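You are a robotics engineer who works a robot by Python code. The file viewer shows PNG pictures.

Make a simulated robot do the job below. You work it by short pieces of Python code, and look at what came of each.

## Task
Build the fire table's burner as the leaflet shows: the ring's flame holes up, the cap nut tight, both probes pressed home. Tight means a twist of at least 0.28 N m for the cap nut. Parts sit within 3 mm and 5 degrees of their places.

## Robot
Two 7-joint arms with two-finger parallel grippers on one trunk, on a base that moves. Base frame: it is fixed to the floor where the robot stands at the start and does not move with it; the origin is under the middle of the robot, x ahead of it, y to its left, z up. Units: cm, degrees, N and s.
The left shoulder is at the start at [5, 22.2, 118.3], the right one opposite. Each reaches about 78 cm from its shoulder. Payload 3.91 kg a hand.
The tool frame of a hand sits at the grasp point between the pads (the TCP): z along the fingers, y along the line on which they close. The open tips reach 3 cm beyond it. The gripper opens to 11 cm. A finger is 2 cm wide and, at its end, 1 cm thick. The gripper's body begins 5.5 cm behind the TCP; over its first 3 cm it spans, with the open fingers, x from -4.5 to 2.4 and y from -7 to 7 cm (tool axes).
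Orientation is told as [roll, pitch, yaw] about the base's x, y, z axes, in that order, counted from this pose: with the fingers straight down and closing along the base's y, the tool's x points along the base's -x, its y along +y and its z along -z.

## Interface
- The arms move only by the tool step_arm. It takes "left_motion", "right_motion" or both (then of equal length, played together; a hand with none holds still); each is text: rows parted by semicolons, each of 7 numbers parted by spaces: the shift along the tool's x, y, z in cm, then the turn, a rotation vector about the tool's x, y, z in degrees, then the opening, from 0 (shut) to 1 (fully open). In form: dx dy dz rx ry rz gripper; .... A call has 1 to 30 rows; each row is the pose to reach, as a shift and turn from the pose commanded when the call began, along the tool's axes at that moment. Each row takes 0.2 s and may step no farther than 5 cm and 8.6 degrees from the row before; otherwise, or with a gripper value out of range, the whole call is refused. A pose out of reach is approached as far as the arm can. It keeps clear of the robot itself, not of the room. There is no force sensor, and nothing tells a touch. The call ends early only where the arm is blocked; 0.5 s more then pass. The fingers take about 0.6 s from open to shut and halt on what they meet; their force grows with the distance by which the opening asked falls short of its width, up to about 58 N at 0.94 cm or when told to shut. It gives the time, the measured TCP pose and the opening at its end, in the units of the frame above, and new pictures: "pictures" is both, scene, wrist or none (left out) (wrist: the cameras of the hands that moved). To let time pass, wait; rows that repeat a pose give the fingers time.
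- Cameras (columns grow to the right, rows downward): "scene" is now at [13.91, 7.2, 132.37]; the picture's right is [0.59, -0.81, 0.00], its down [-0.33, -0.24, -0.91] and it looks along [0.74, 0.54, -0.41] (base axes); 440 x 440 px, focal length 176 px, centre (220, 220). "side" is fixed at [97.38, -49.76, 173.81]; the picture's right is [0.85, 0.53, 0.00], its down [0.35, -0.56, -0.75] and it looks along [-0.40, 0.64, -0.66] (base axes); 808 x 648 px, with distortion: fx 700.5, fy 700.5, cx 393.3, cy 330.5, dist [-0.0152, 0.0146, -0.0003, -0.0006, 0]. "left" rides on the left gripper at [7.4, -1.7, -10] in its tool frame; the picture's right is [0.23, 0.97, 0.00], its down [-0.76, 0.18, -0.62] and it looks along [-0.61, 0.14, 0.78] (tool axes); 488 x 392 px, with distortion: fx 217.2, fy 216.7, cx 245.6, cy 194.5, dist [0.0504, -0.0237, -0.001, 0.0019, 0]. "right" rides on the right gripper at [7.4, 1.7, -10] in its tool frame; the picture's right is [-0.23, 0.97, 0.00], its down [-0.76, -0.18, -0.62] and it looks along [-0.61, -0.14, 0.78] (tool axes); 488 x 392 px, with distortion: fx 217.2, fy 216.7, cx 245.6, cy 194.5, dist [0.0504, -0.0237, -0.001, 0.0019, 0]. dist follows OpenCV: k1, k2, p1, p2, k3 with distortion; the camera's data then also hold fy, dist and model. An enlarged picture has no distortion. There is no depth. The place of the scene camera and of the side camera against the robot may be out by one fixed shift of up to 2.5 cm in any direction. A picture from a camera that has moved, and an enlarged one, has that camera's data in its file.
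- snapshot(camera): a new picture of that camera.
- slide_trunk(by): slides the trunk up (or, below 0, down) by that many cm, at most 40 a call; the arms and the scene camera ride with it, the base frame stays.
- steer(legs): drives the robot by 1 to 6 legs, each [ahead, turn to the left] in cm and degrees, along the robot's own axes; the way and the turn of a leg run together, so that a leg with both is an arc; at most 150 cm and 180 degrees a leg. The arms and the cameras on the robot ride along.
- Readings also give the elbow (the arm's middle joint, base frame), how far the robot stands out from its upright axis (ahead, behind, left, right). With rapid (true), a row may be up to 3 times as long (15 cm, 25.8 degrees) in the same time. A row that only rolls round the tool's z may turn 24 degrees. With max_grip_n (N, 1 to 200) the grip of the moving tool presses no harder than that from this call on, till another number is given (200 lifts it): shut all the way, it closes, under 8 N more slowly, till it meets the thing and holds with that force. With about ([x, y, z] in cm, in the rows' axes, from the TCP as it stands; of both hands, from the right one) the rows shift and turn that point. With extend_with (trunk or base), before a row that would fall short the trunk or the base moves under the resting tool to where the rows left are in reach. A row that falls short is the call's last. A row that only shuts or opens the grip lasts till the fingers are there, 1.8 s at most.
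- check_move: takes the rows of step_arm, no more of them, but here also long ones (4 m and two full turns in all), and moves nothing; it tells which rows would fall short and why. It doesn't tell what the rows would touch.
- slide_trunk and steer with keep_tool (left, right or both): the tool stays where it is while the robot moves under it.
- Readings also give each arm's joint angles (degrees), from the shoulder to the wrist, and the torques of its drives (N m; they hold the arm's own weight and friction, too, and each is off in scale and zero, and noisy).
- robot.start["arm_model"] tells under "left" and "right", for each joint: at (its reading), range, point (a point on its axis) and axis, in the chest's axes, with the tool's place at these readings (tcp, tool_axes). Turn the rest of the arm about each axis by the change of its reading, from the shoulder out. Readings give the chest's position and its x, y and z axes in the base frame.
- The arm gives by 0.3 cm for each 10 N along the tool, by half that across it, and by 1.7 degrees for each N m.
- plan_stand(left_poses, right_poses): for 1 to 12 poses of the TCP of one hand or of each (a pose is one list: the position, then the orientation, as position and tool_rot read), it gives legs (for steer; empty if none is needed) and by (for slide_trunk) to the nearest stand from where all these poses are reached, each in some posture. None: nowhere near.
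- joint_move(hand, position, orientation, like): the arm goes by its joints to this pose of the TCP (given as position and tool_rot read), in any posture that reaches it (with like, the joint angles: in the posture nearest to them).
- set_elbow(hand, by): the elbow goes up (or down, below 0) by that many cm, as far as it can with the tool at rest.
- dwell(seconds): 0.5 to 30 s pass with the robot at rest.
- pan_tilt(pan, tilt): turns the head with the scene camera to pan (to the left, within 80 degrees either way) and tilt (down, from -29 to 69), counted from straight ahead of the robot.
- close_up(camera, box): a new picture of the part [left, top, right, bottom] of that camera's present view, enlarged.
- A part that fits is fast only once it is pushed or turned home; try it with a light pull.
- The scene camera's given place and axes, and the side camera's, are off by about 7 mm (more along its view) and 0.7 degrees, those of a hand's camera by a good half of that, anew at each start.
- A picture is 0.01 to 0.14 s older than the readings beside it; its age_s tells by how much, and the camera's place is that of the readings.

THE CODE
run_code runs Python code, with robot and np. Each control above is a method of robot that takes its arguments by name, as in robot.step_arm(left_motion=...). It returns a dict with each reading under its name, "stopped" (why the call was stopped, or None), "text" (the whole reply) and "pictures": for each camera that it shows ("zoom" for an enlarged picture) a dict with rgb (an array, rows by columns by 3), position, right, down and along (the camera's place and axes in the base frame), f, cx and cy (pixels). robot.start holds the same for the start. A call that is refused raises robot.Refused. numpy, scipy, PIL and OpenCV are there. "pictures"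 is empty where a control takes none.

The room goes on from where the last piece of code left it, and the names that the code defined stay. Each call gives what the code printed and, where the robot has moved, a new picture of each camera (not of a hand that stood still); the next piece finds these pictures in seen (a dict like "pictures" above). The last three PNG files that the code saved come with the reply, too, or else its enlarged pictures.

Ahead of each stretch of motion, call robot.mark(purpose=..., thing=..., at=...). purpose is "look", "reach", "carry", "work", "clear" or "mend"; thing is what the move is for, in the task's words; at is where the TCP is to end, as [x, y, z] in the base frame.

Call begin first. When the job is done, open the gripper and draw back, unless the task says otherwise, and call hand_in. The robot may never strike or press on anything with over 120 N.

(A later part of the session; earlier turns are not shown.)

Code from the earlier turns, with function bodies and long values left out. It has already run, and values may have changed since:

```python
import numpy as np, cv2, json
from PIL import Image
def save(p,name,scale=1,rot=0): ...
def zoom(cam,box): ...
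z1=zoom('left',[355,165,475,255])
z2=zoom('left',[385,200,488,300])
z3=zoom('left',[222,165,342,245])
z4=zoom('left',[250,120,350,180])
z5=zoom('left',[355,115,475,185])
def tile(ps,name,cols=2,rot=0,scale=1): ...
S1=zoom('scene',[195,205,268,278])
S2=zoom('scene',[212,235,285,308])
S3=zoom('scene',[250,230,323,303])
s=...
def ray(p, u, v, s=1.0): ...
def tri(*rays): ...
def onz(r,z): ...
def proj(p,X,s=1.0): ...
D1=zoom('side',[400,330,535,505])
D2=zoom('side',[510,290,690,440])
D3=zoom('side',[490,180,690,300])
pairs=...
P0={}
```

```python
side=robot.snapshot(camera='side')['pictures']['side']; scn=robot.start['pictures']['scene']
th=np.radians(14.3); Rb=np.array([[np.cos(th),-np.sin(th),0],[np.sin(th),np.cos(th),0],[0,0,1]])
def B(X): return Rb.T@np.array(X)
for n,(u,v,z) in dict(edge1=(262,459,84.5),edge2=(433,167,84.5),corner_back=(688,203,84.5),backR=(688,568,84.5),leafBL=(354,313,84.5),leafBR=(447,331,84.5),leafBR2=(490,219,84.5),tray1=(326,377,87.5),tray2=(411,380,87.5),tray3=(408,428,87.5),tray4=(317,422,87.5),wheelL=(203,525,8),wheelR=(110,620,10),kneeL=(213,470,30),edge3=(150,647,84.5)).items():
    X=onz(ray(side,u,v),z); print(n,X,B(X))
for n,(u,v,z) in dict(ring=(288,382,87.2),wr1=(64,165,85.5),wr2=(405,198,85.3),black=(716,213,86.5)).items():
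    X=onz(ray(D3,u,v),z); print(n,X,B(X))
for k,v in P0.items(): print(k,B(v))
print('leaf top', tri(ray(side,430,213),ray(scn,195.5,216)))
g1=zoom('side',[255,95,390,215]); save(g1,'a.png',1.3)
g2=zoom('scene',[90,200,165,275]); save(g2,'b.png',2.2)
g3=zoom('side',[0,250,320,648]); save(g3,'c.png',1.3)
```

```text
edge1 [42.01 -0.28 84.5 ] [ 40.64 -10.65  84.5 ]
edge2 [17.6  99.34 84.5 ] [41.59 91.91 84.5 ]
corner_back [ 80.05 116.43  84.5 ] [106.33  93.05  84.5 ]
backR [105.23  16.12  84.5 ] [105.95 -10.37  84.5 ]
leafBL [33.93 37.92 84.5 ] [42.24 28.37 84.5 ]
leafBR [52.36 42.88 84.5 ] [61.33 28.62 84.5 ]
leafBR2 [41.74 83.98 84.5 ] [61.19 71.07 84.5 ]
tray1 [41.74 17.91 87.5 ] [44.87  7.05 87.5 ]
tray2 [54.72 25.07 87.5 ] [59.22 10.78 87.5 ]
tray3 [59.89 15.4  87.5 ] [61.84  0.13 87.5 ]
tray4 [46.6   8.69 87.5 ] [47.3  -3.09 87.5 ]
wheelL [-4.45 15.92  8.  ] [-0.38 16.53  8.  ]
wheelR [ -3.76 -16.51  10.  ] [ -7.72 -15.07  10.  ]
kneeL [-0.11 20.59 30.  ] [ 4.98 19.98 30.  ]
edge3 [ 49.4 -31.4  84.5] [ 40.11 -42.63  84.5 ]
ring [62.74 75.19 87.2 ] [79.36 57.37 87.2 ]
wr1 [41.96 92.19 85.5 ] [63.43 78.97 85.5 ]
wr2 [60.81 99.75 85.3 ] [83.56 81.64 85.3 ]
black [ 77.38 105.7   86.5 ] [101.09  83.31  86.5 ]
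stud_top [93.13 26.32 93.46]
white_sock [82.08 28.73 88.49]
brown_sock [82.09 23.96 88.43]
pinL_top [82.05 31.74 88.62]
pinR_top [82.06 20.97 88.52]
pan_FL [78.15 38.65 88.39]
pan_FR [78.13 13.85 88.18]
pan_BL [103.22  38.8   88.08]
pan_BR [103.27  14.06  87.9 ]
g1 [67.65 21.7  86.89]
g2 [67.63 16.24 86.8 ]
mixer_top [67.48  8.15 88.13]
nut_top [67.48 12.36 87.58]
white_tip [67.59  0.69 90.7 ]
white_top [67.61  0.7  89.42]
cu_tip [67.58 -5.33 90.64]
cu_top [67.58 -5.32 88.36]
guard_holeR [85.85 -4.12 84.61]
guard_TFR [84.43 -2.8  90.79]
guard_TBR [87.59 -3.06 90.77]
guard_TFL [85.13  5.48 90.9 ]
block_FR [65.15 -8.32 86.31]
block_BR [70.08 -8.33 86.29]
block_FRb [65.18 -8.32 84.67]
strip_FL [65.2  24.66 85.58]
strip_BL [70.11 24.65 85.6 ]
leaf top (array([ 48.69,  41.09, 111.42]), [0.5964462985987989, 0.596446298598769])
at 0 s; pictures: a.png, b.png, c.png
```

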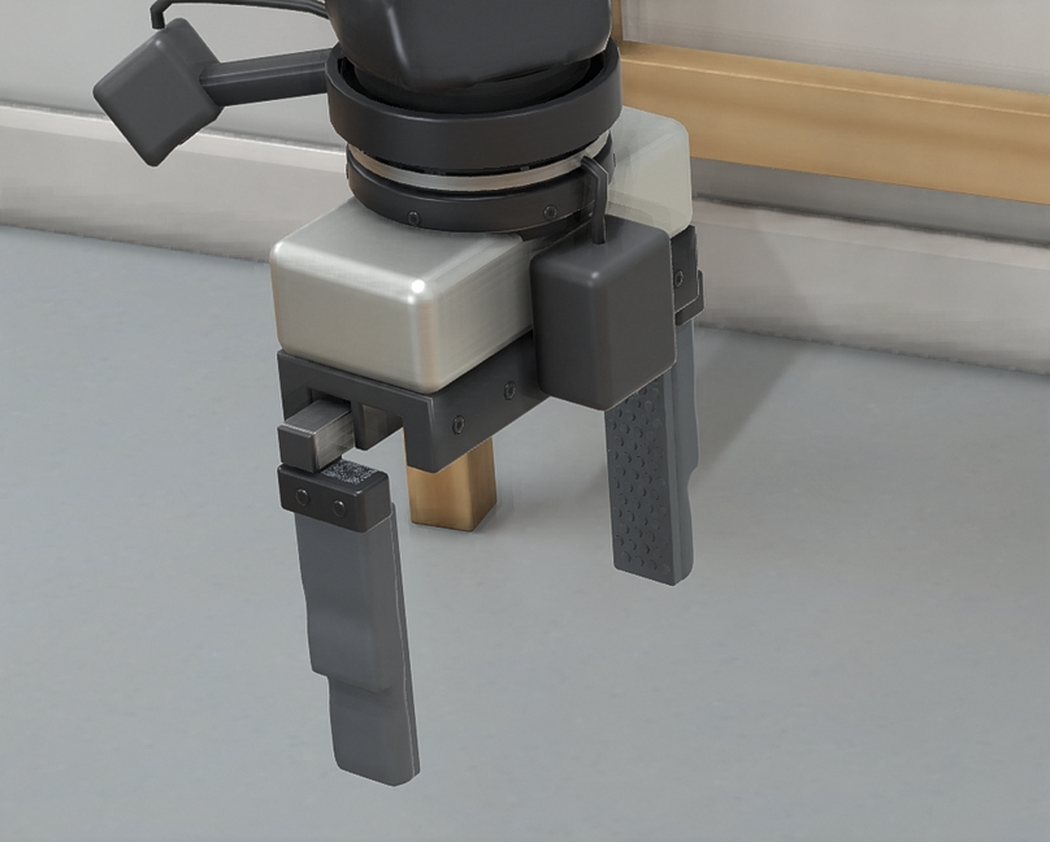

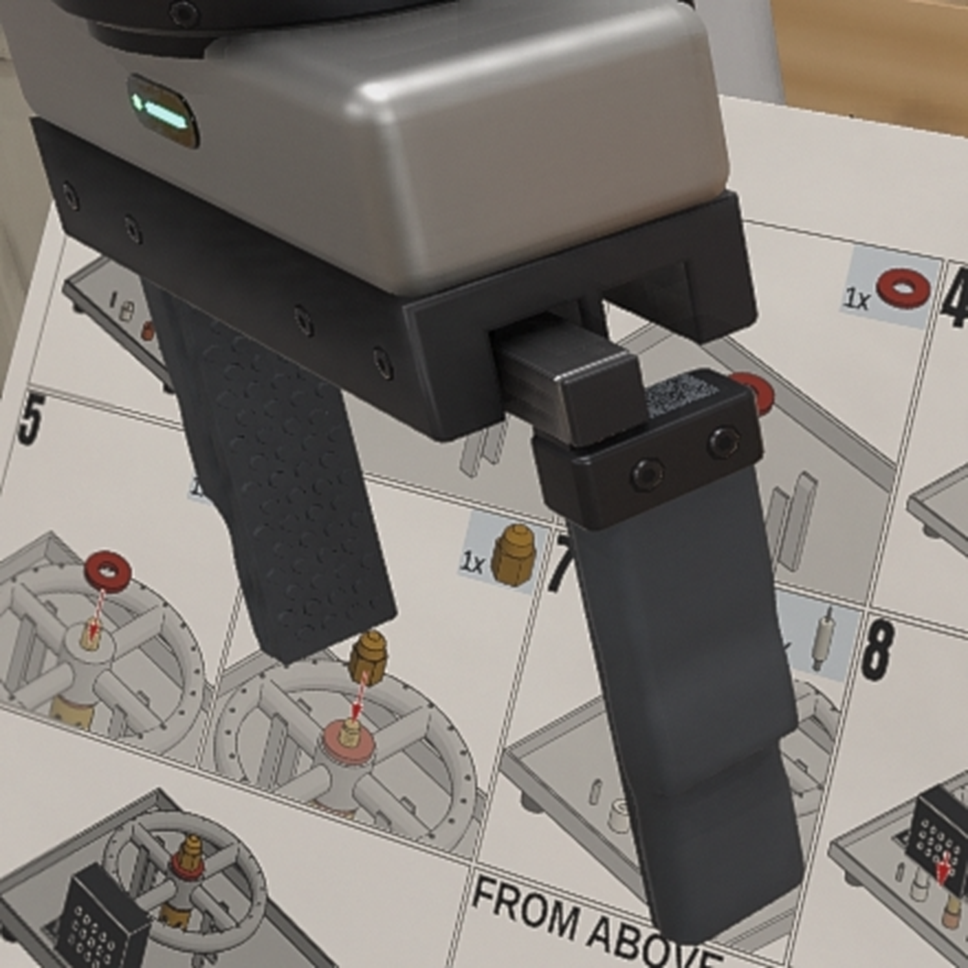

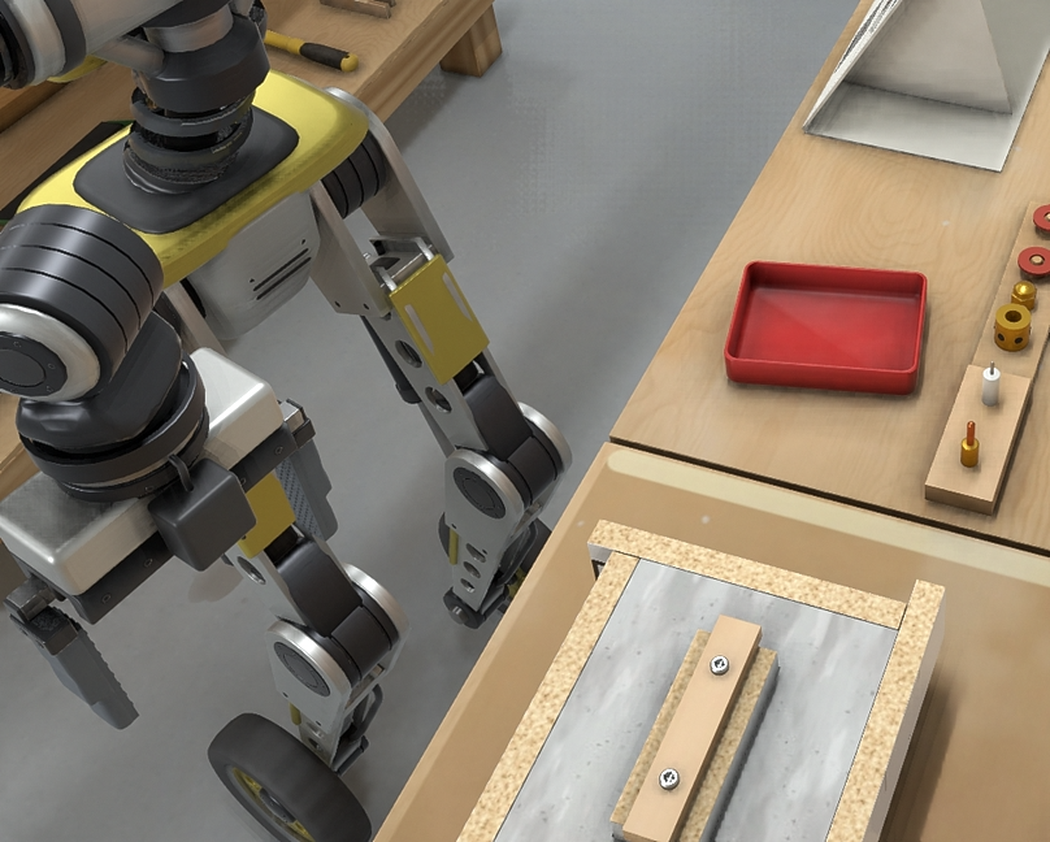

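```python
for a,b,T in (((613,570),(285,664),[26.3,43.67,109.34]),((675,586),(397,614),[28.3,43.67,109.34])):
    X,e=tri(ray(g1,*a,1.3),ray(g2,*b,2.2)); print(X,e,np.array(T)-X)
    for r in (ray(g1,*a,1.3),ray(g2,*b,2.2)):
        o,d=r; print('  miss',(np.eye(3)-np.outer(d,d))@(np.array(T)-o))
# pelvis
for n,(u,v) in dict(pelvis_frontL=(367/1.3,130/1.3),pelvis_mid=(265/1.3,230/1.3),waist=(185/1.3,175/1.3),belly=(300/1.3,275/1.3),kneeL=(560/1.3,465/1.3),kneeR=(395/1.3,625/1.3)).items():
    o,d=ray(g3,u,v); print(n,[ (o+d*(y-o[1])/d[1]) for y in (-15,0,15)])
for yaw in (14.3,):
    for pitch in (0,-20,-30,-45):
        r=robot.plan_stand(left_poses=[[83.7,48.5,97,0,pitch,yaw],[83.7,48.5,90,0,pitch,yaw],[63.4,24.6,90,0,pitch,yaw],[62.7,75.2,90,0,pitch,yaw]])
        print(pitch,r['text'])
```

```text
[ 26.19  44.85 110.  ] [0.4366176246069919, 0.4366176246070212] [ 0.11 -1.18 -0.66]
  miss [-0.22 -0.55 -0.56]
  miss [ 0.32 -0.88 -1.33]
[ 28.1   44.97 109.97] [0.3959970435787559, 0.3959970435787769] [ 0.2  -1.3  -0.63]
  miss [-0.21 -0.59 -0.64]
  miss [ 0.44 -0.92 -1.31]
pelvis_frontL [array([ 45.32, -15.  , 126.89]), array([ 22.85,   0.  , 106.64]), array([ 0.39, 15.  , 86.39])]
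pelvis_mid [array([ 32.51, -15.  , 113.66]), array([ 4.51,  0.  , 87.7 ]), array([-23.48,  15.  ,  61.74])]
waist [array([ 25.97, -15.  , 114.98]), array([-4.85, -0.  , 89.59]), array([-35.67,  15.  ,  64.2 ])]
belly [array([ 34.47, -15.  , 110.93]), array([ 7.32,  0.  , 83.79]), array([-19.82,  15.  ,  56.65])]
kneeL [array([ 53.95, -15.  , 105.92]), array([35.21,  0.  , 76.63]), array([16.48, 15.  , 47.33])]
kneeR [array([ 29.54, -15.  ,  68.74]), array([ 0.26,  0.  , 23.4 ]), array([-29.01,  15.  , -21.94])]
0 legs: [[0.0, 63.4], [33.54, 0.0], [0.0, -123.4]]
by: -20.0
-20 legs: [[0.0, 56.3], [27.04, 0.0], [0.0, -86.3]]
by: 0.0
-30 legs: [[0.0, 56.3], [27.04, 0.0], [0.0, -86.3]]
by: 0.0
-45 legs: [[0.0, 56.3], [27.04, 0.0], [0.0, -71.3]]
by: 0.0
at 0 s; pictures: scene, side
```

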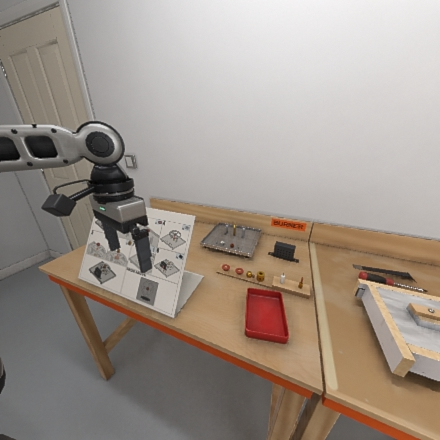

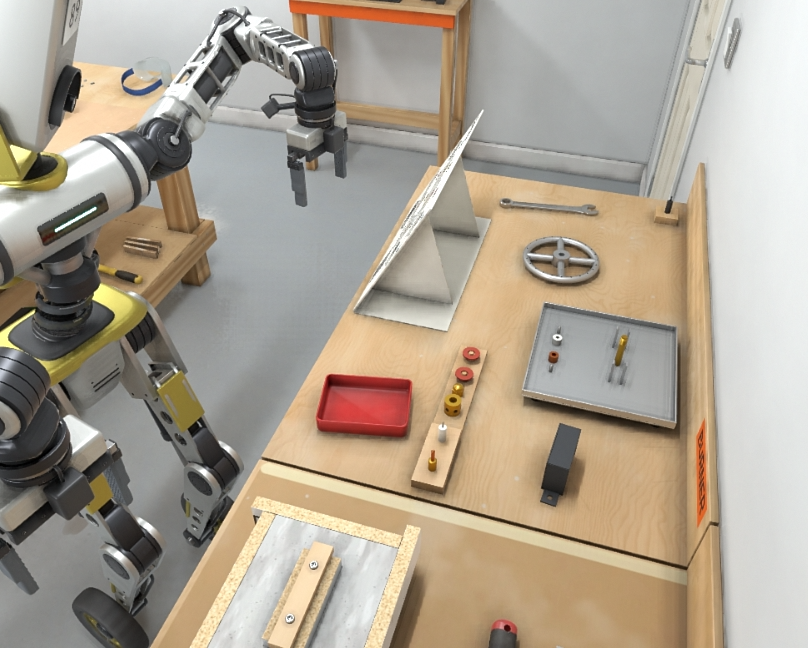

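```python
import time
OFF=np.array([0.15,-1.2,-0.65])
a1=zoom('side',[400,100,520,235]); a2=zoom('scene',[165,190,238,263]); a3=zoom('side',[40,20,300,300])
save(a1,'a.png',1.2); save(a2,'b.png',2); save(a3,'c.png',1.2)
for n,(u,v,z) in dict(legfoot=(200,284,0),shelfcorner=(214,222,18),topcorner=(160,100,85),topcorner2=(160,100,75),top3=(75,63,85)).items():
    X=onz(ray(side,u,v),z); print(n,X,B(X))
from scipy.spatial.transform import Rotation as Rot
AM=robot.start['arm_model']
def fk(hand,q):
    m=AM[hand]; T=np.eye(4); pts=[]
    for i in range(7):
        p=np.array(m['point'][i]); a=np.array(m['axis'][i]); a=a/np.linalg.norm(a)
        pts.append((T@np.r_[p,1])[:3])
        R=Rot.from_rotvec(a*np.radians(q[i]-m['at'][i])).as_matrix()
        M=np.eye(4);M[:3,:3]=R;M[:3,3]=p-R@p; T=T@M
    return (T@np.r_[m['tcp'],1])[:3], T[:3,:3]@np.array(m['tool_axes']).T, pts
R0=np.diag([-1.,1,-1])
def Rtool(rpy): return Rot.from_euler('xyz',rpy,degrees=True).as_matrix()@R0
print(fk('right',AM['right']['at'])[:2],Rtool([0,0,0]))
print(robot.check_move(right_motion='0 0 -8 0 0 90 0.45')['text'])
```

```text
legfoot [-90.21 103.15   0.  ] [-61.94 122.23   0.  ]
shelfcorner [-95.53 121.6   18.  ] [-62.53 141.43  18.  ]
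topcorner [-75.57  91.83  85.  ] [-50.55 107.66  85.  ]
topcorner2 [-95.05 107.78  75.  ] [-65.48 127.92  75.  ]
top3 [-123.9    98.97   85.  ] [-95.61 126.51  85.  ]
(array([ 48.6 , -33.4 ,  -5.98]), array([[-1.,  0.,  0.],
       [ 0.,  1.,  0.],
       [ 0.,  0., -1.]])) [[-1.  0.  0.]
 [ 0.  1.  0.]
 [ 0.  0. -1.]]
every row is in reach
at 0 s; pictures: scene, side, a.png, b.png, c.png
```

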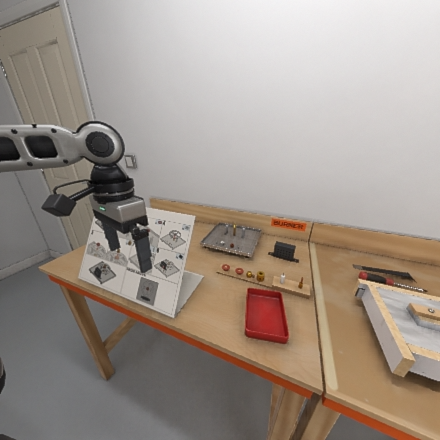

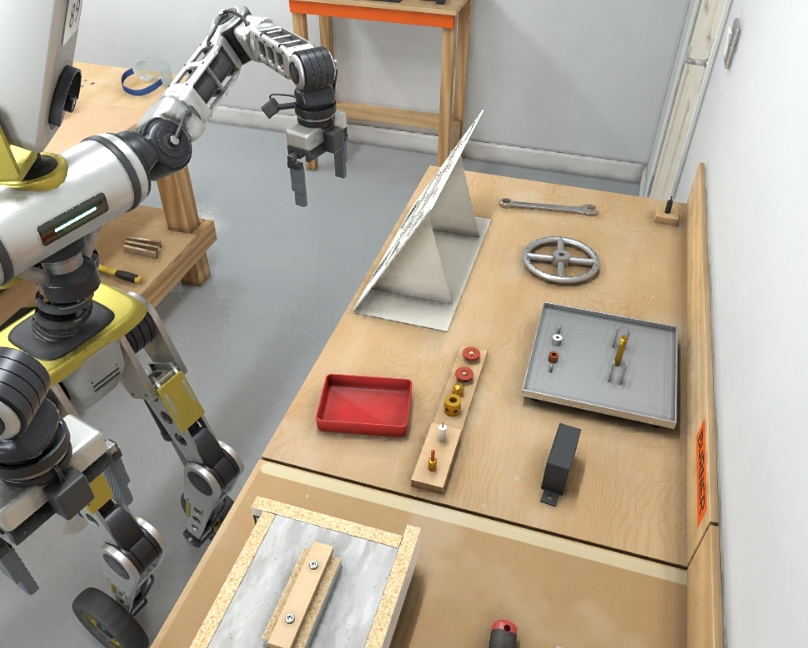

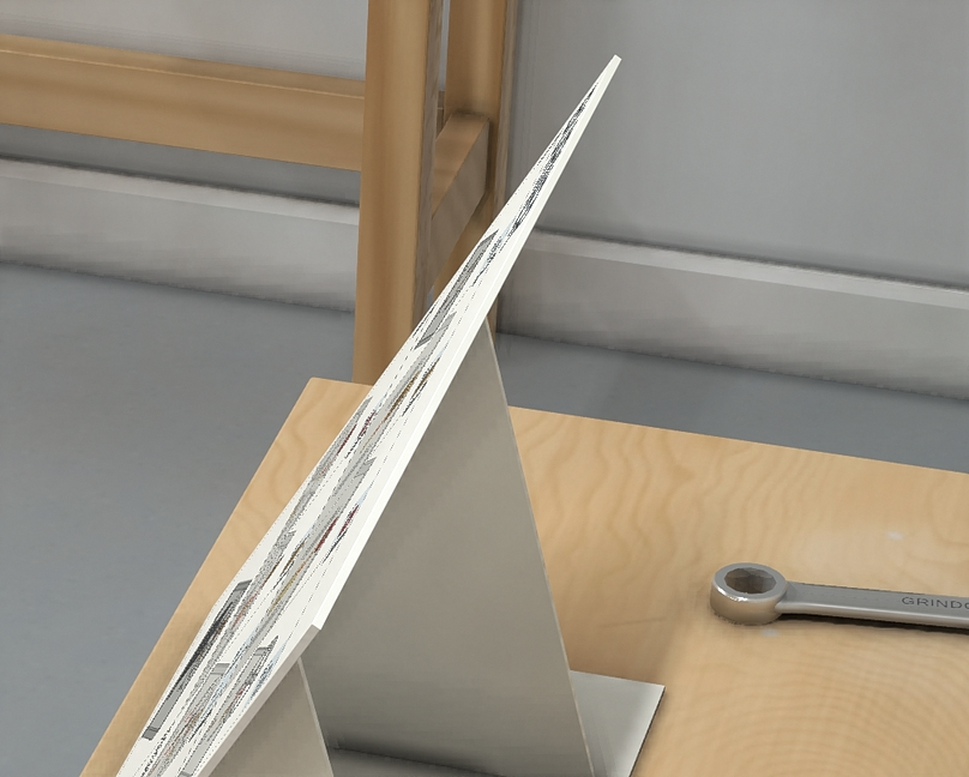

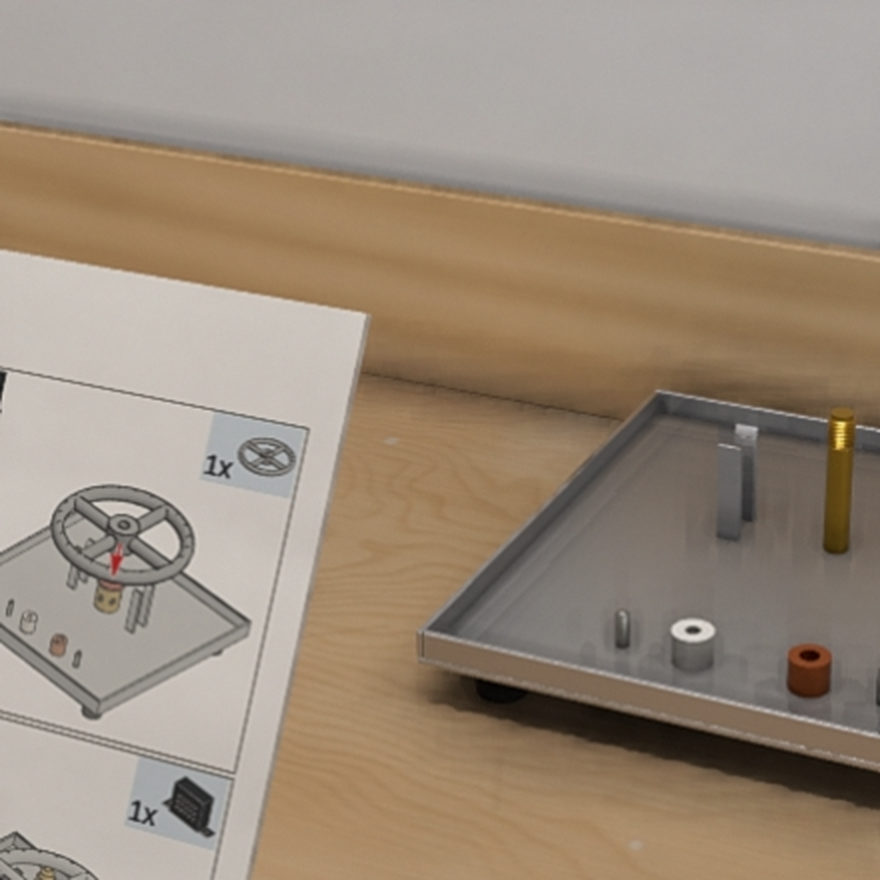

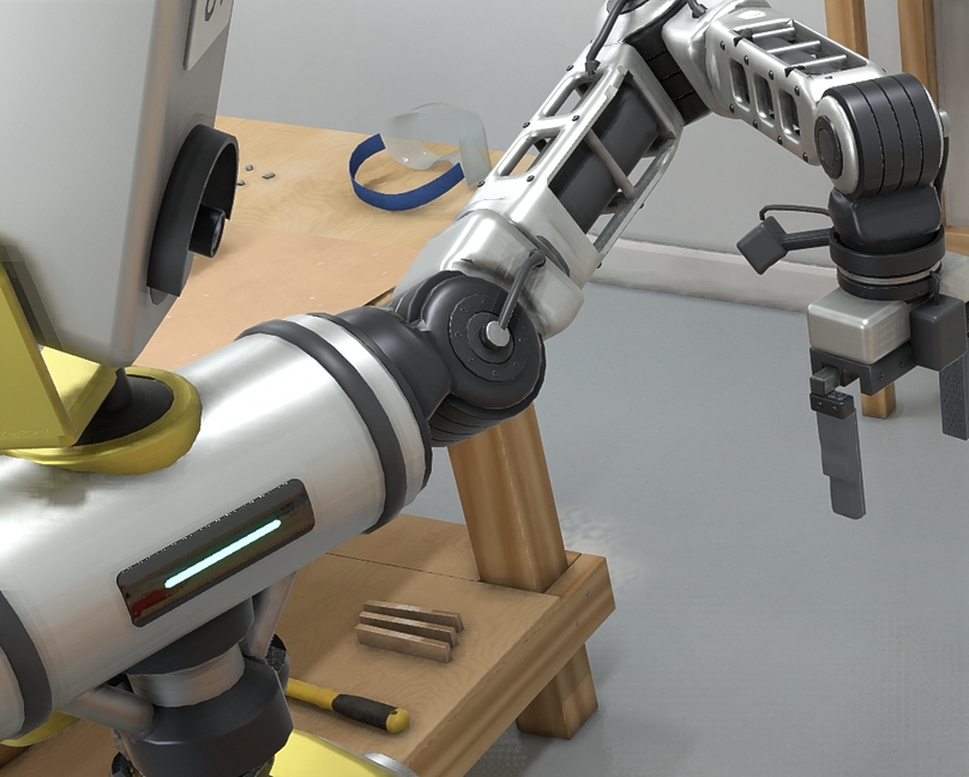

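```python
X,e=tri(ray(a1,317,626,1.2),ray(a2,368,314,2)); print('leaf top',X+OFF,B(X+OFF),e)
print('far top',B(onz(ray(a1,618,57,1.2),X[2])+OFF))
state=dict(robot.start)
def upd(r):
    for k,v in r.items():
        if k not in('pictures',): state[k]=v
    return r
def pose(hand='right'):
    return np.array(state[hand+'_position'],float), Rtool(state[hand+'_tool_rot'])
def brief(r):
    print({k:r.get(k) for k in ('stopped','clock','right_position','right_tool_rot','right_opening','right_joint angles','right_joint torques','right_elbow','robot x, y, heading','chest position')})
def rows_txt(rows): return '; '.join(' '.join('%.3f'%x for x in r) for r in rows)
def ease(n): 
    t=np.arange(1,n+1)/n; return 0.5*t+0.5*(3*t**2-2*t**3)
robot.mark(purpose='reach',thing='air mixer',at=[48.5,-33.5,120.4])
rows=[[0,0,-8*s,0,0,90*s,1-0.55*s] for s in ease(14)]
r=upd(robot.step_arm(right_motion=rows_txt(rows))); brief(r)
```

```text
leaf top [ 48.8   40.06 111.08] [ 57.19  26.77 111.08] [0.2250324754991564, 0.22503247549911962]
far top [ 57.41  68.27 111.08]
{'stopped': None, 'clock': 3.5, 'right_position': [48.55, -33.36, 120.4], 'right_tool_rot': [-0.2, 0.1, -90.4], 'right_opening': 4.91, 'right_joint angles': [123.0, 47.9, -102.1, 72.1, -72.6, 108.8, -64.9], 'right_joint torques': [8.65, -5.27, 7.17, -1.5, -0.08, -0.12, -0.01], 'right_elbow': [23.3, -43.08, 129.85], 'robot x, y, heading': [0.11, -0.09, 0.1], 'chest position': [-0.01, 0.05, 118.31]}
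at 3 s; pictures: scene, right, side
```

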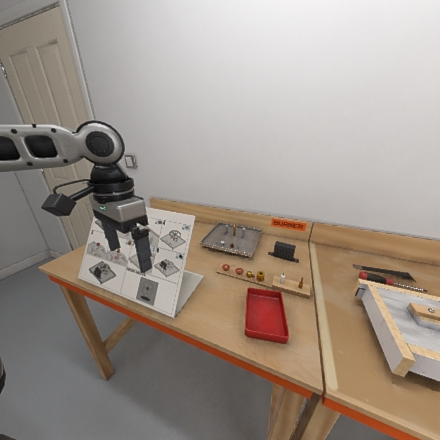

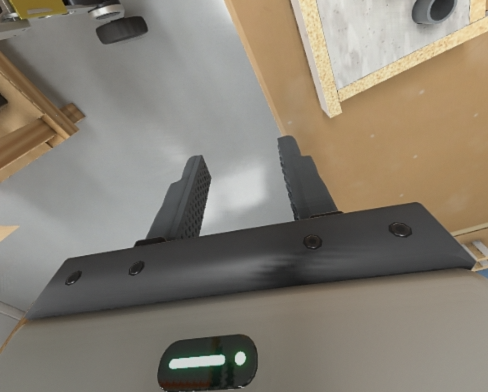

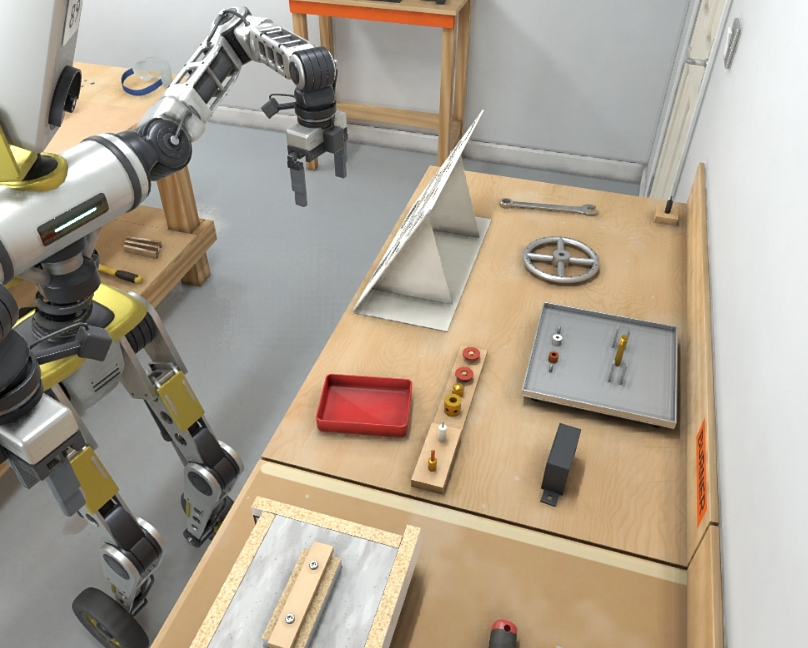

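```python
robot.mark(purpose='reach',thing='air mixer',at=list(Rb@np.array([72.9,10,120.4])))
r=upd(robot.steer(legs=[[0,82.2],[40,0],[12,-68]])); brief(r); print(r['text'])
p=state['robot x, y, heading']; print(B([p[0],p[1],0]))
```

```text
{'stopped': None, 'clock': 12.6, 'right_position': [68.44, 27.61, 120.36], 'right_tool_rot': [-0.1, 0.2, -75.7], 'right_opening': 4.91, 'right_joint angles': [122.8, 47.8, -101.9, 71.9, -72.8, 108.9, -65.0], 'right_joint torques': [8.25, -5.29, 6.67, -1.31, -0.05, -0.16, -0.03], 'right_elbow': [46.4, 11.72, 129.42], 'robot x, y, heading': [13.14, 47.57, 14.5], 'chest position': [12.89, 47.47, 118.27]}
clock: 12.6
left_position: [29.66, 91.44, 112.39]
left_tool_rot: [0.0, -0.2, 14.7]
left_opening: 10.99
left_joint angles: [30.9, 112.8, -14.0, 125.5, 116.6, -93.2, 27.4]
left_joint torques: [3.01, 7.16, 5.41, -2.65, 0.01, -0.04, 0.03]
left_elbow: [1.16, 96.01, 128.97]
right_position: [68.44, 27.61, 120.36]
right_tool_rot: [-0.1, 0.2, -75.7]
right_opening: 4.91
right_joint angles: [122.8, 47.8, -101.9, 71.9, -72.8, 108.9, -65.0]
right_joint torques: [8.25, -5.29, 6.67, -1.31, -0.05, -0.16, -0.03]
right_elbow: [46.4, 11.72, 129.42]
trunk travel left (down, up): [-42.5, 5.8]
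robot x, y, heading: [13.14, 47.57, 14.5]
stands out: [54.2, 29.3, 57.0, 49.3]
chest position: [12.89, 47.47, 118.27]
chest axes: [[0.9676, 0.2524, 0.0], [-0.2524, 0.9676, 0.0001], [0.0, -0.0001, 1.0]]
head pan, tilt: [36.0, 24.3]
[24.48 42.85  0.  ]
at 13 s; pictures: scene, right, left, side
```

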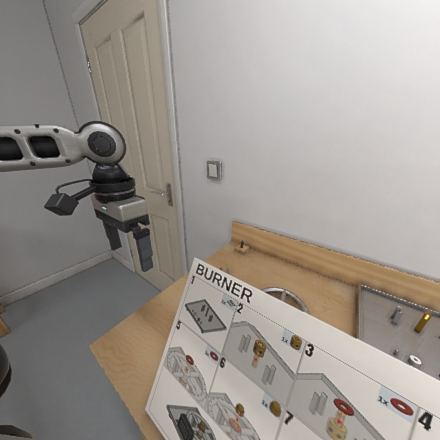

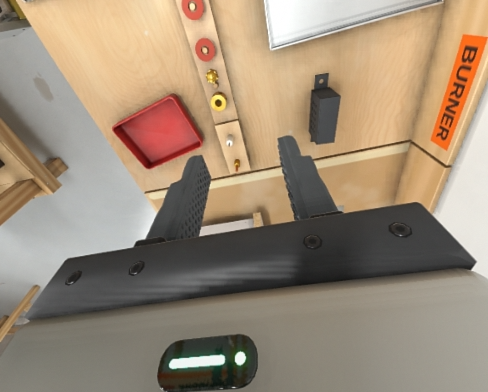

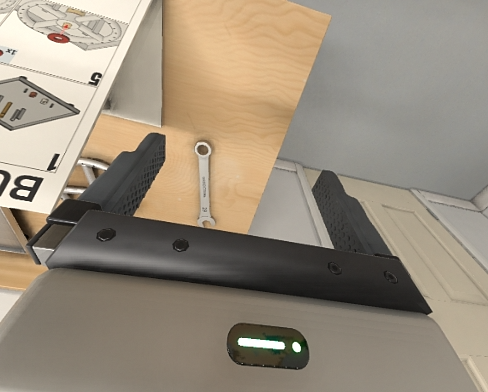

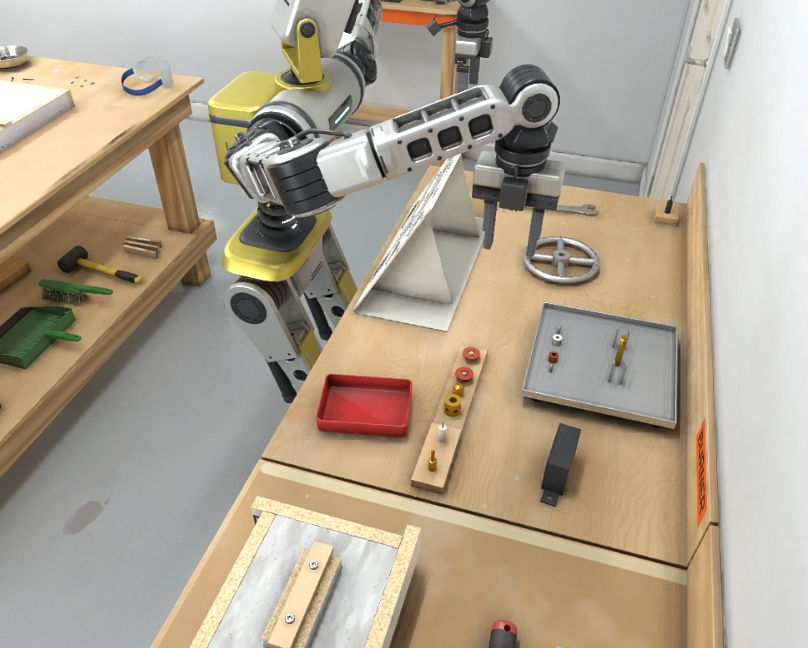

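```python
h1=zoom('side',[205,190,425,410]); save(h1,'a.png',1.4)
ls=[zoom('scene',b) for b in ([170,250,300,380],[280,340,410,440],[255,380,355,440],[340,270,440,370])]
tile(ls,'b.png',2,0,1.4)
R1=zoom('right',[165,0,275,100]); R2=zoom('right',[170,80,280,180]); R3=zoom('right',[270,55,380,155]); R4=zoom('right',[260,0,450,100])
tile([R1,R2,R3,R4],'c.png',2,0,1.4)
```

```text
at 13 s; pictures: a.png, b.png, c.png
```

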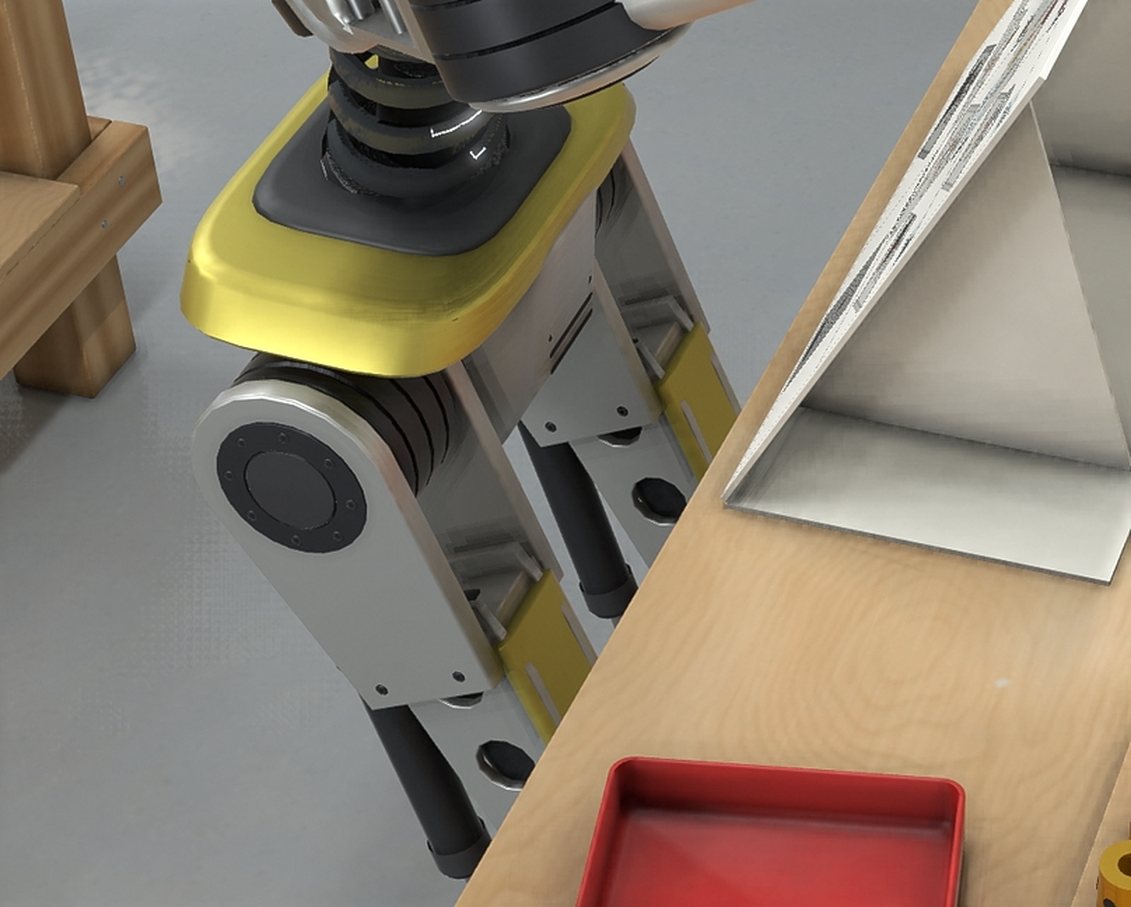

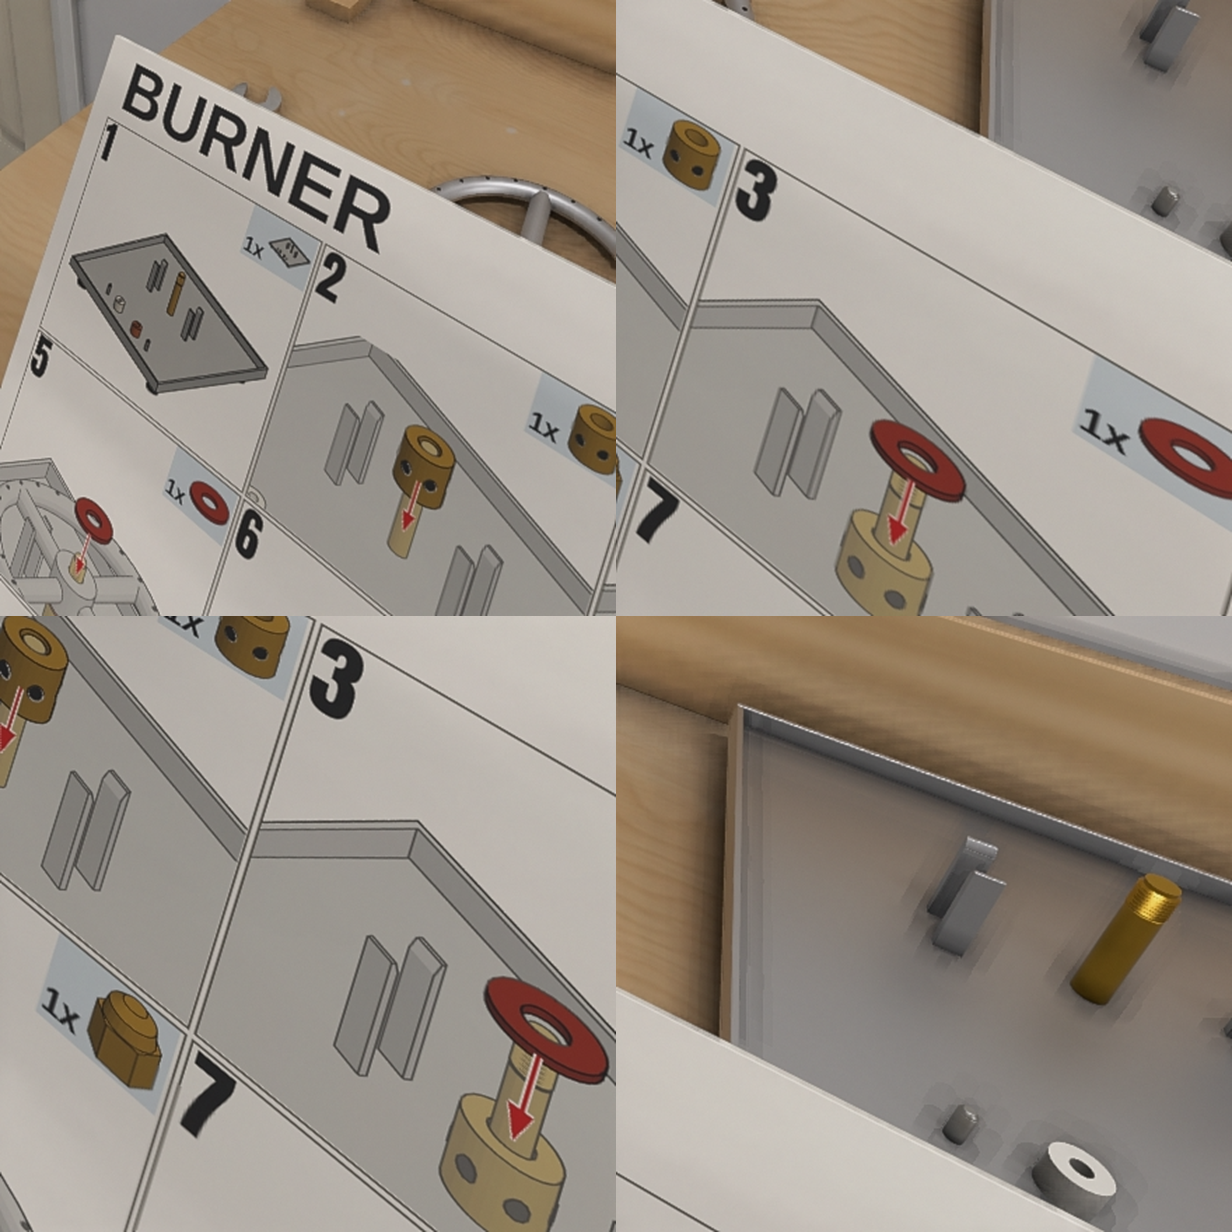

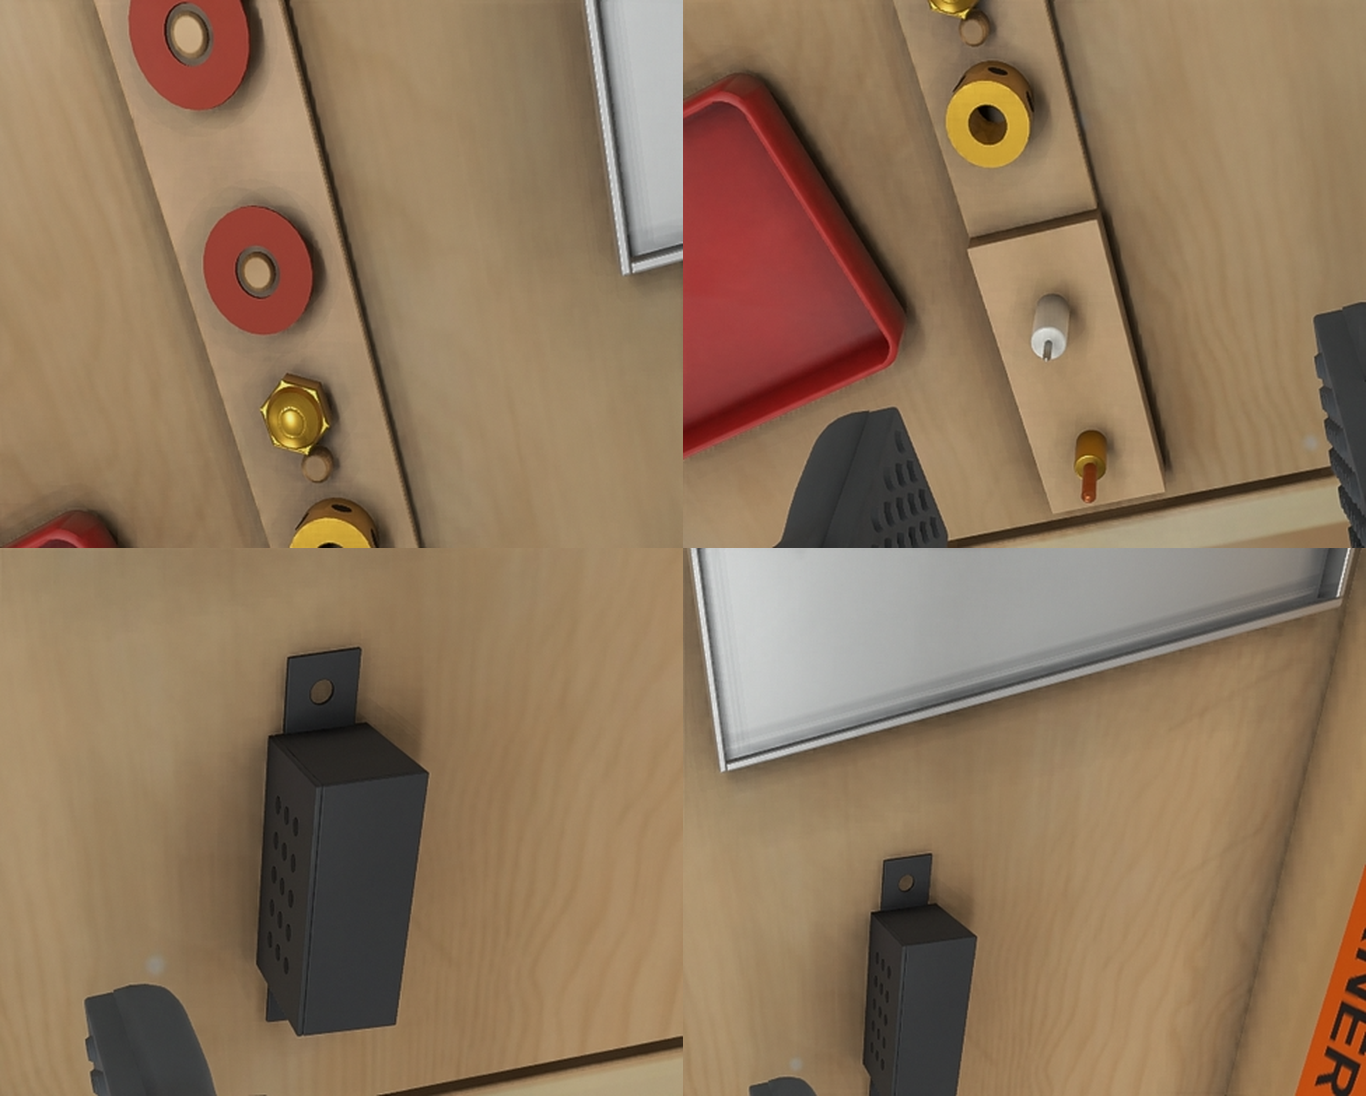

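```python
def to_robot(r,pos):
    o,d=r; h=np.radians(pos[2]); R=np.array([[np.cos(h),-np.sin(h),0],[np.sin(h),np.cos(h),0],[0,0,1]])
    return R.T@(o+OFF-np.array([pos[0],pos[1],0])), R.T@d
pa=(-0.01,0.05,0.0); pb=(12.89,47.47,14.62)
for n,a,b in (('plate outer',(441,254),(701,323)),('plate inner',(389,297),(655,385)),('pelvis corner',(367,122),(635,112)),('vent',(311,256),(593,304)),('vent2',(258,298),(551,372)),('screw',(366,304),(622,411)),('screw2',(338,305),(550,427))):
    print(n,*tri(to_robot(ray(g3,*a,1.3),pa),to_robot(ray(h1,*b,1.4),pb)))
# front silhouette of pelvis
for uv in ((527,285),(560,230),(600,180),(470,352),(590,270)):
    o,d=to_robot(ray(h1,*uv,1.4),pb); print(uv,[o+d*(z-o[2])/d[2] for z in (84,87,90)])
# bench edge as seen now
for uv in ((979,0),(700,485),(458,905)):
    print(B(onz(ray(h1,*uv,1.4),84.6)+OFF))
# right-hand camera vs side for the parts
for k,(p,u,v) in dict(g1=(R1,188,34),g2=(R1,257,271),mixer_top=(R2,988-683,124),pan_FR=(R1,623,272),white_tip=(R2,1047-683,356),guard_TFR=(R3,303,1035-548)).items():
    o,d=ray(p,u,v,1.4); X=P0[k]+OFF; print(k,B(X),'miss',B((np.eye(3)-np.outer(d,d))@(o-X)))
```

```text
plate outer [ 4.77 14.92 70.81] [0.024573017875295974, 0.02457301787529384]
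plate inner [ 4.44  8.19 70.72] [0.17584315655252952, 0.17584315655254382]
pelvis corner [ 1.94 13.06 86.9 ] [0.704615372282564, 0.7046153722825715]
vent [ 3.38  2.63 80.19] [0.09039950866688176, 0.09039950866686773]
vent2 [ 3.25 -3.31 79.84] [0.018210636113340808, 0.01821063611333884]
screw [ 2.78  6.65 69.85] [0.08367537849956923, 0.08367537849957316]
screw2 [-1.81  6.53 67.51] [0.07799963221287486, 0.07799963221287469]
(527, 285) [array([ 1.49, -1.55, 84.  ]), array([ 3.36, -5.42, 87.  ]), array([ 5.23, -9.3 , 90.  ])]
(560, 230) [array([ 1.22,  3.79, 84.  ]), array([ 3.1 , -0.26, 87.  ]), array([ 4.98, -4.31, 90.  ])]
(600, 180) [array([ 1.5 ,  9.06, 84.  ]), array([ 3.37,  4.83, 87.  ]), array([ 5.24,  0.6 , 90.  ])]
(470, 352) [array([ 0.97, -7.97, 84.  ]), array([  2.86, -11.63,  87.  ]), array([  4.74, -15.28,  90.  ])]
(590, 270) [array([ 4.19,  0.73, 84.  ]), array([ 5.97, -3.22, 87.  ]), array([ 7.75, -7.16, 90.  ])]
[40.36 77.49 83.95]
[40.34 28.24 83.95]
[40.31 -0.81 83.95]
g1 [67.5  20.5  86.24] miss [-0.55 -0.36  0.07]
g2 [67.48 15.04 86.15] miss [-0.54 -0.46  0.12]
mixer_top [67.33  6.95 87.48] miss [-0.48 -0.55  0.23]
pan_FR [77.98 12.65 87.53] miss [-0.44 -0.44  0.02]
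white_tip [67.44 -0.51 90.05] miss [-0.44 -0.55  0.34]
guard_TFR [84.28 -4.   90.14] miss [-0.35 -0.77  0.34]
at 13 s; pictures: none, as the robot has not moved
```

```python
robot.mark(purpose='reach',thing='air mixer',at=list(Rb@np.array([82,10,120.4])))
r=upd(robot.steer(legs=[[9,0]])); brief(r)
robot.mark(purpose='look',thing='burner pan',at=list(state['right_position']))
r=upd(robot.pan_tilt(pan=-22,tilt=45)); brief(r)
print(B(state['chest position']),B(state['right_position']))
```

```text
{'stopped': "stopped in leg 1: the robot was blocked (the scanner: something stands in the base's way); the commanded pose is now the measured one", 'clock': 16.3, 'right_position': [73.73, 28.87, 120.23], 'right_tool_rot': [-0.1, 0.2, -75.7], 'right_opening': 4.91, 'right_joint angles': [122.8, 47.8, -101.9, 71.9, -72.8, 108.9, -65.0], 'right_joint torques': [8.26, -4.62, 7.02, -0.86, -0.02, -0.16, -0.01], 'right_elbow': [51.71, 13.14, 129.47], 'robot x, y, heading': [18.22, 48.87, 14.8], 'chest position': [18.51, 48.83, 118.17]}
{'stopped': None, 'clock': 18.0, 'right_position': [73.73, 28.87, 120.23], 'right_tool_rot': [-0.1, 0.2, -75.7], 'right_opening': 4.91, 'right_joint angles': [122.8, 47.8, -101.9, 71.9, -72.8, 108.9, -65.0], 'right_joint torques': [8.56, -5.33, 7.0, -1.44, 0.0, -0.18, -0.04], 'right_elbow': [51.71, 13.14, 129.47], 'robot x, y, heading': [18.22, 48.87, 14.8], 'chest position': [18.51, 48.83, 118.17]}
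[ 30.    42.75 118.17] [ 78.58   9.76 120.23]
at 18 s; pictures: scene, right, left, side
```

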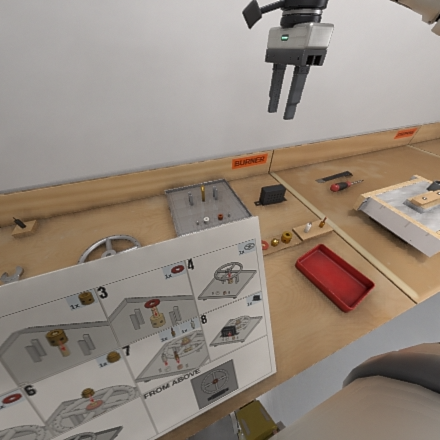

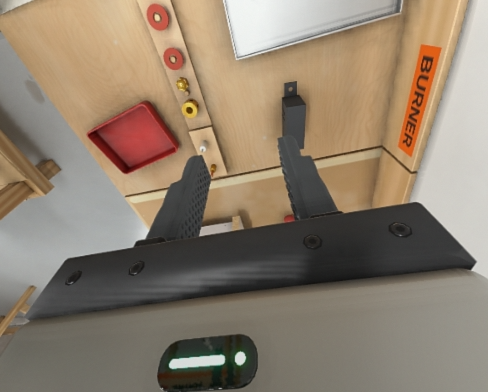

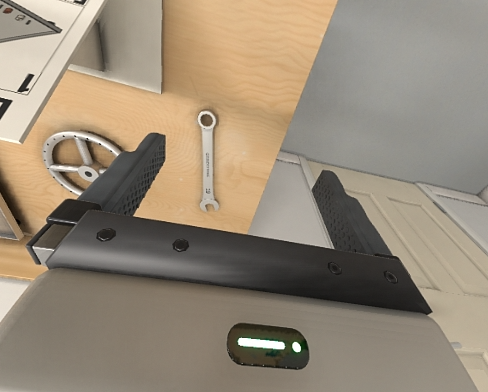

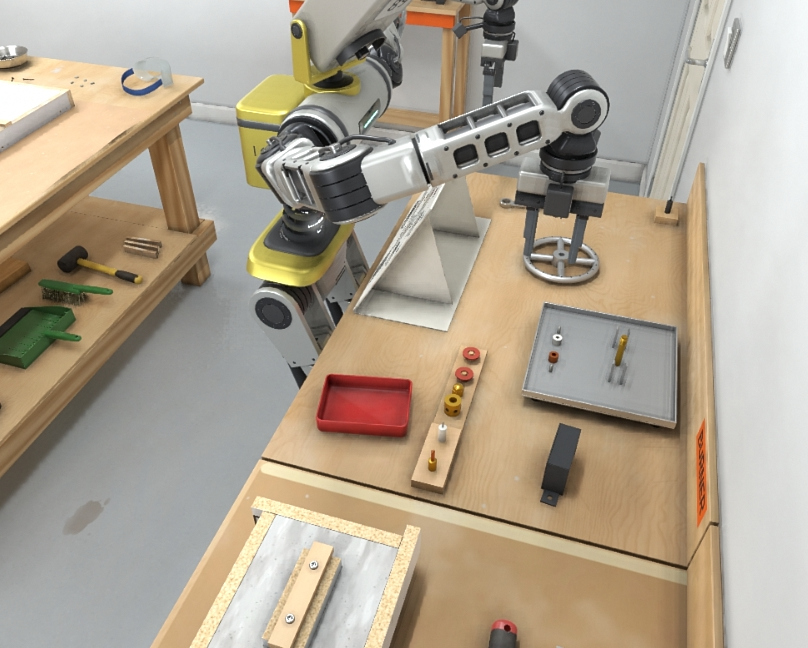

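```python
q=np.array(state['right_joint angles'],float)
for q4 in (2,5,10,15,20,25,30,40):
    qq=q.copy();qq[3]=q4; p,R,pts=fk('right',qq); print(q4,np.linalg.norm(pts[5]-pts[1]).round(2),end='; ')
print()
def W(xb): return Rb@np.array(xb,float)   # bench frame -> base frame
def Ryaw(yb,tilt=0,tdir=0):
    # tool down, yaw yb in the bench frame; tilt: fingers lean towards bench direction tdir
    ax=Rb@np.array([np.sin(np.radians(tdir)),-np.cos(np.radians(tdir)),0])
    return Rot.from_rotvec(ax*np.radians(tilt)).as_matrix()@Rtool([0,0,yb+14.3])
def rel(p0,R0_,p,R,g):
    return list(R0_.T@(np.array(p)-p0))+list(np.degrees(Rot.from_matrix(R0_.T@R).as_rotvec()))+[g]
p0,Rc=pose()
for n,xb,yb in (('stud hi',[92.6,24.7,99],-90),('stud lo',[92.6,24.7,90],-90),('stud lo+.5',[93.1,24.7,90],-90),('stud 96+1',[93.6,24.7,96],-90),('ring',[78.8,55.8,88],-90),('ring hi',[78.8,55.8,98],-90),('guard',[85.5,-0.5,91],-179)):
    print(n,robot.check_move(right_motion=rows_txt([rel(p0,Rc,W(xb),Ryaw(yb),0.4)]))['text'])
L1=zoom('left',[35,120,135,205]); save(L1,'a.png',2)
s7=zoom('scene',[125,305,215,395]); save(s7,'b.png',2)
h2=zoom('side',[225,190,425,410]); save(h2,'c.png',1.2)
```

```text
2 58.63; 5 58.69; 10 58.7; 15 58.59; 20 58.37; 25 58.05; 30 57.61; 40 56.4; 
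stud hi every row is in reach
stud lo every row is in reach
stud lo+.5 right hand would fall short: row 1 (row 1: the arm is stretched; short by 0.6 cm and 0.0 degrees; the last pose is in reach with the trunk moved by -5.0 cm; with extend_with the robot looks for a place from which the rows are in reach)
stud 96+1 every row is in reach
ring every row is in reach
ring hi every row is in reach
guard every row is in reach
at 18 s; pictures: scene, side, a.png, b.png, c.png
```

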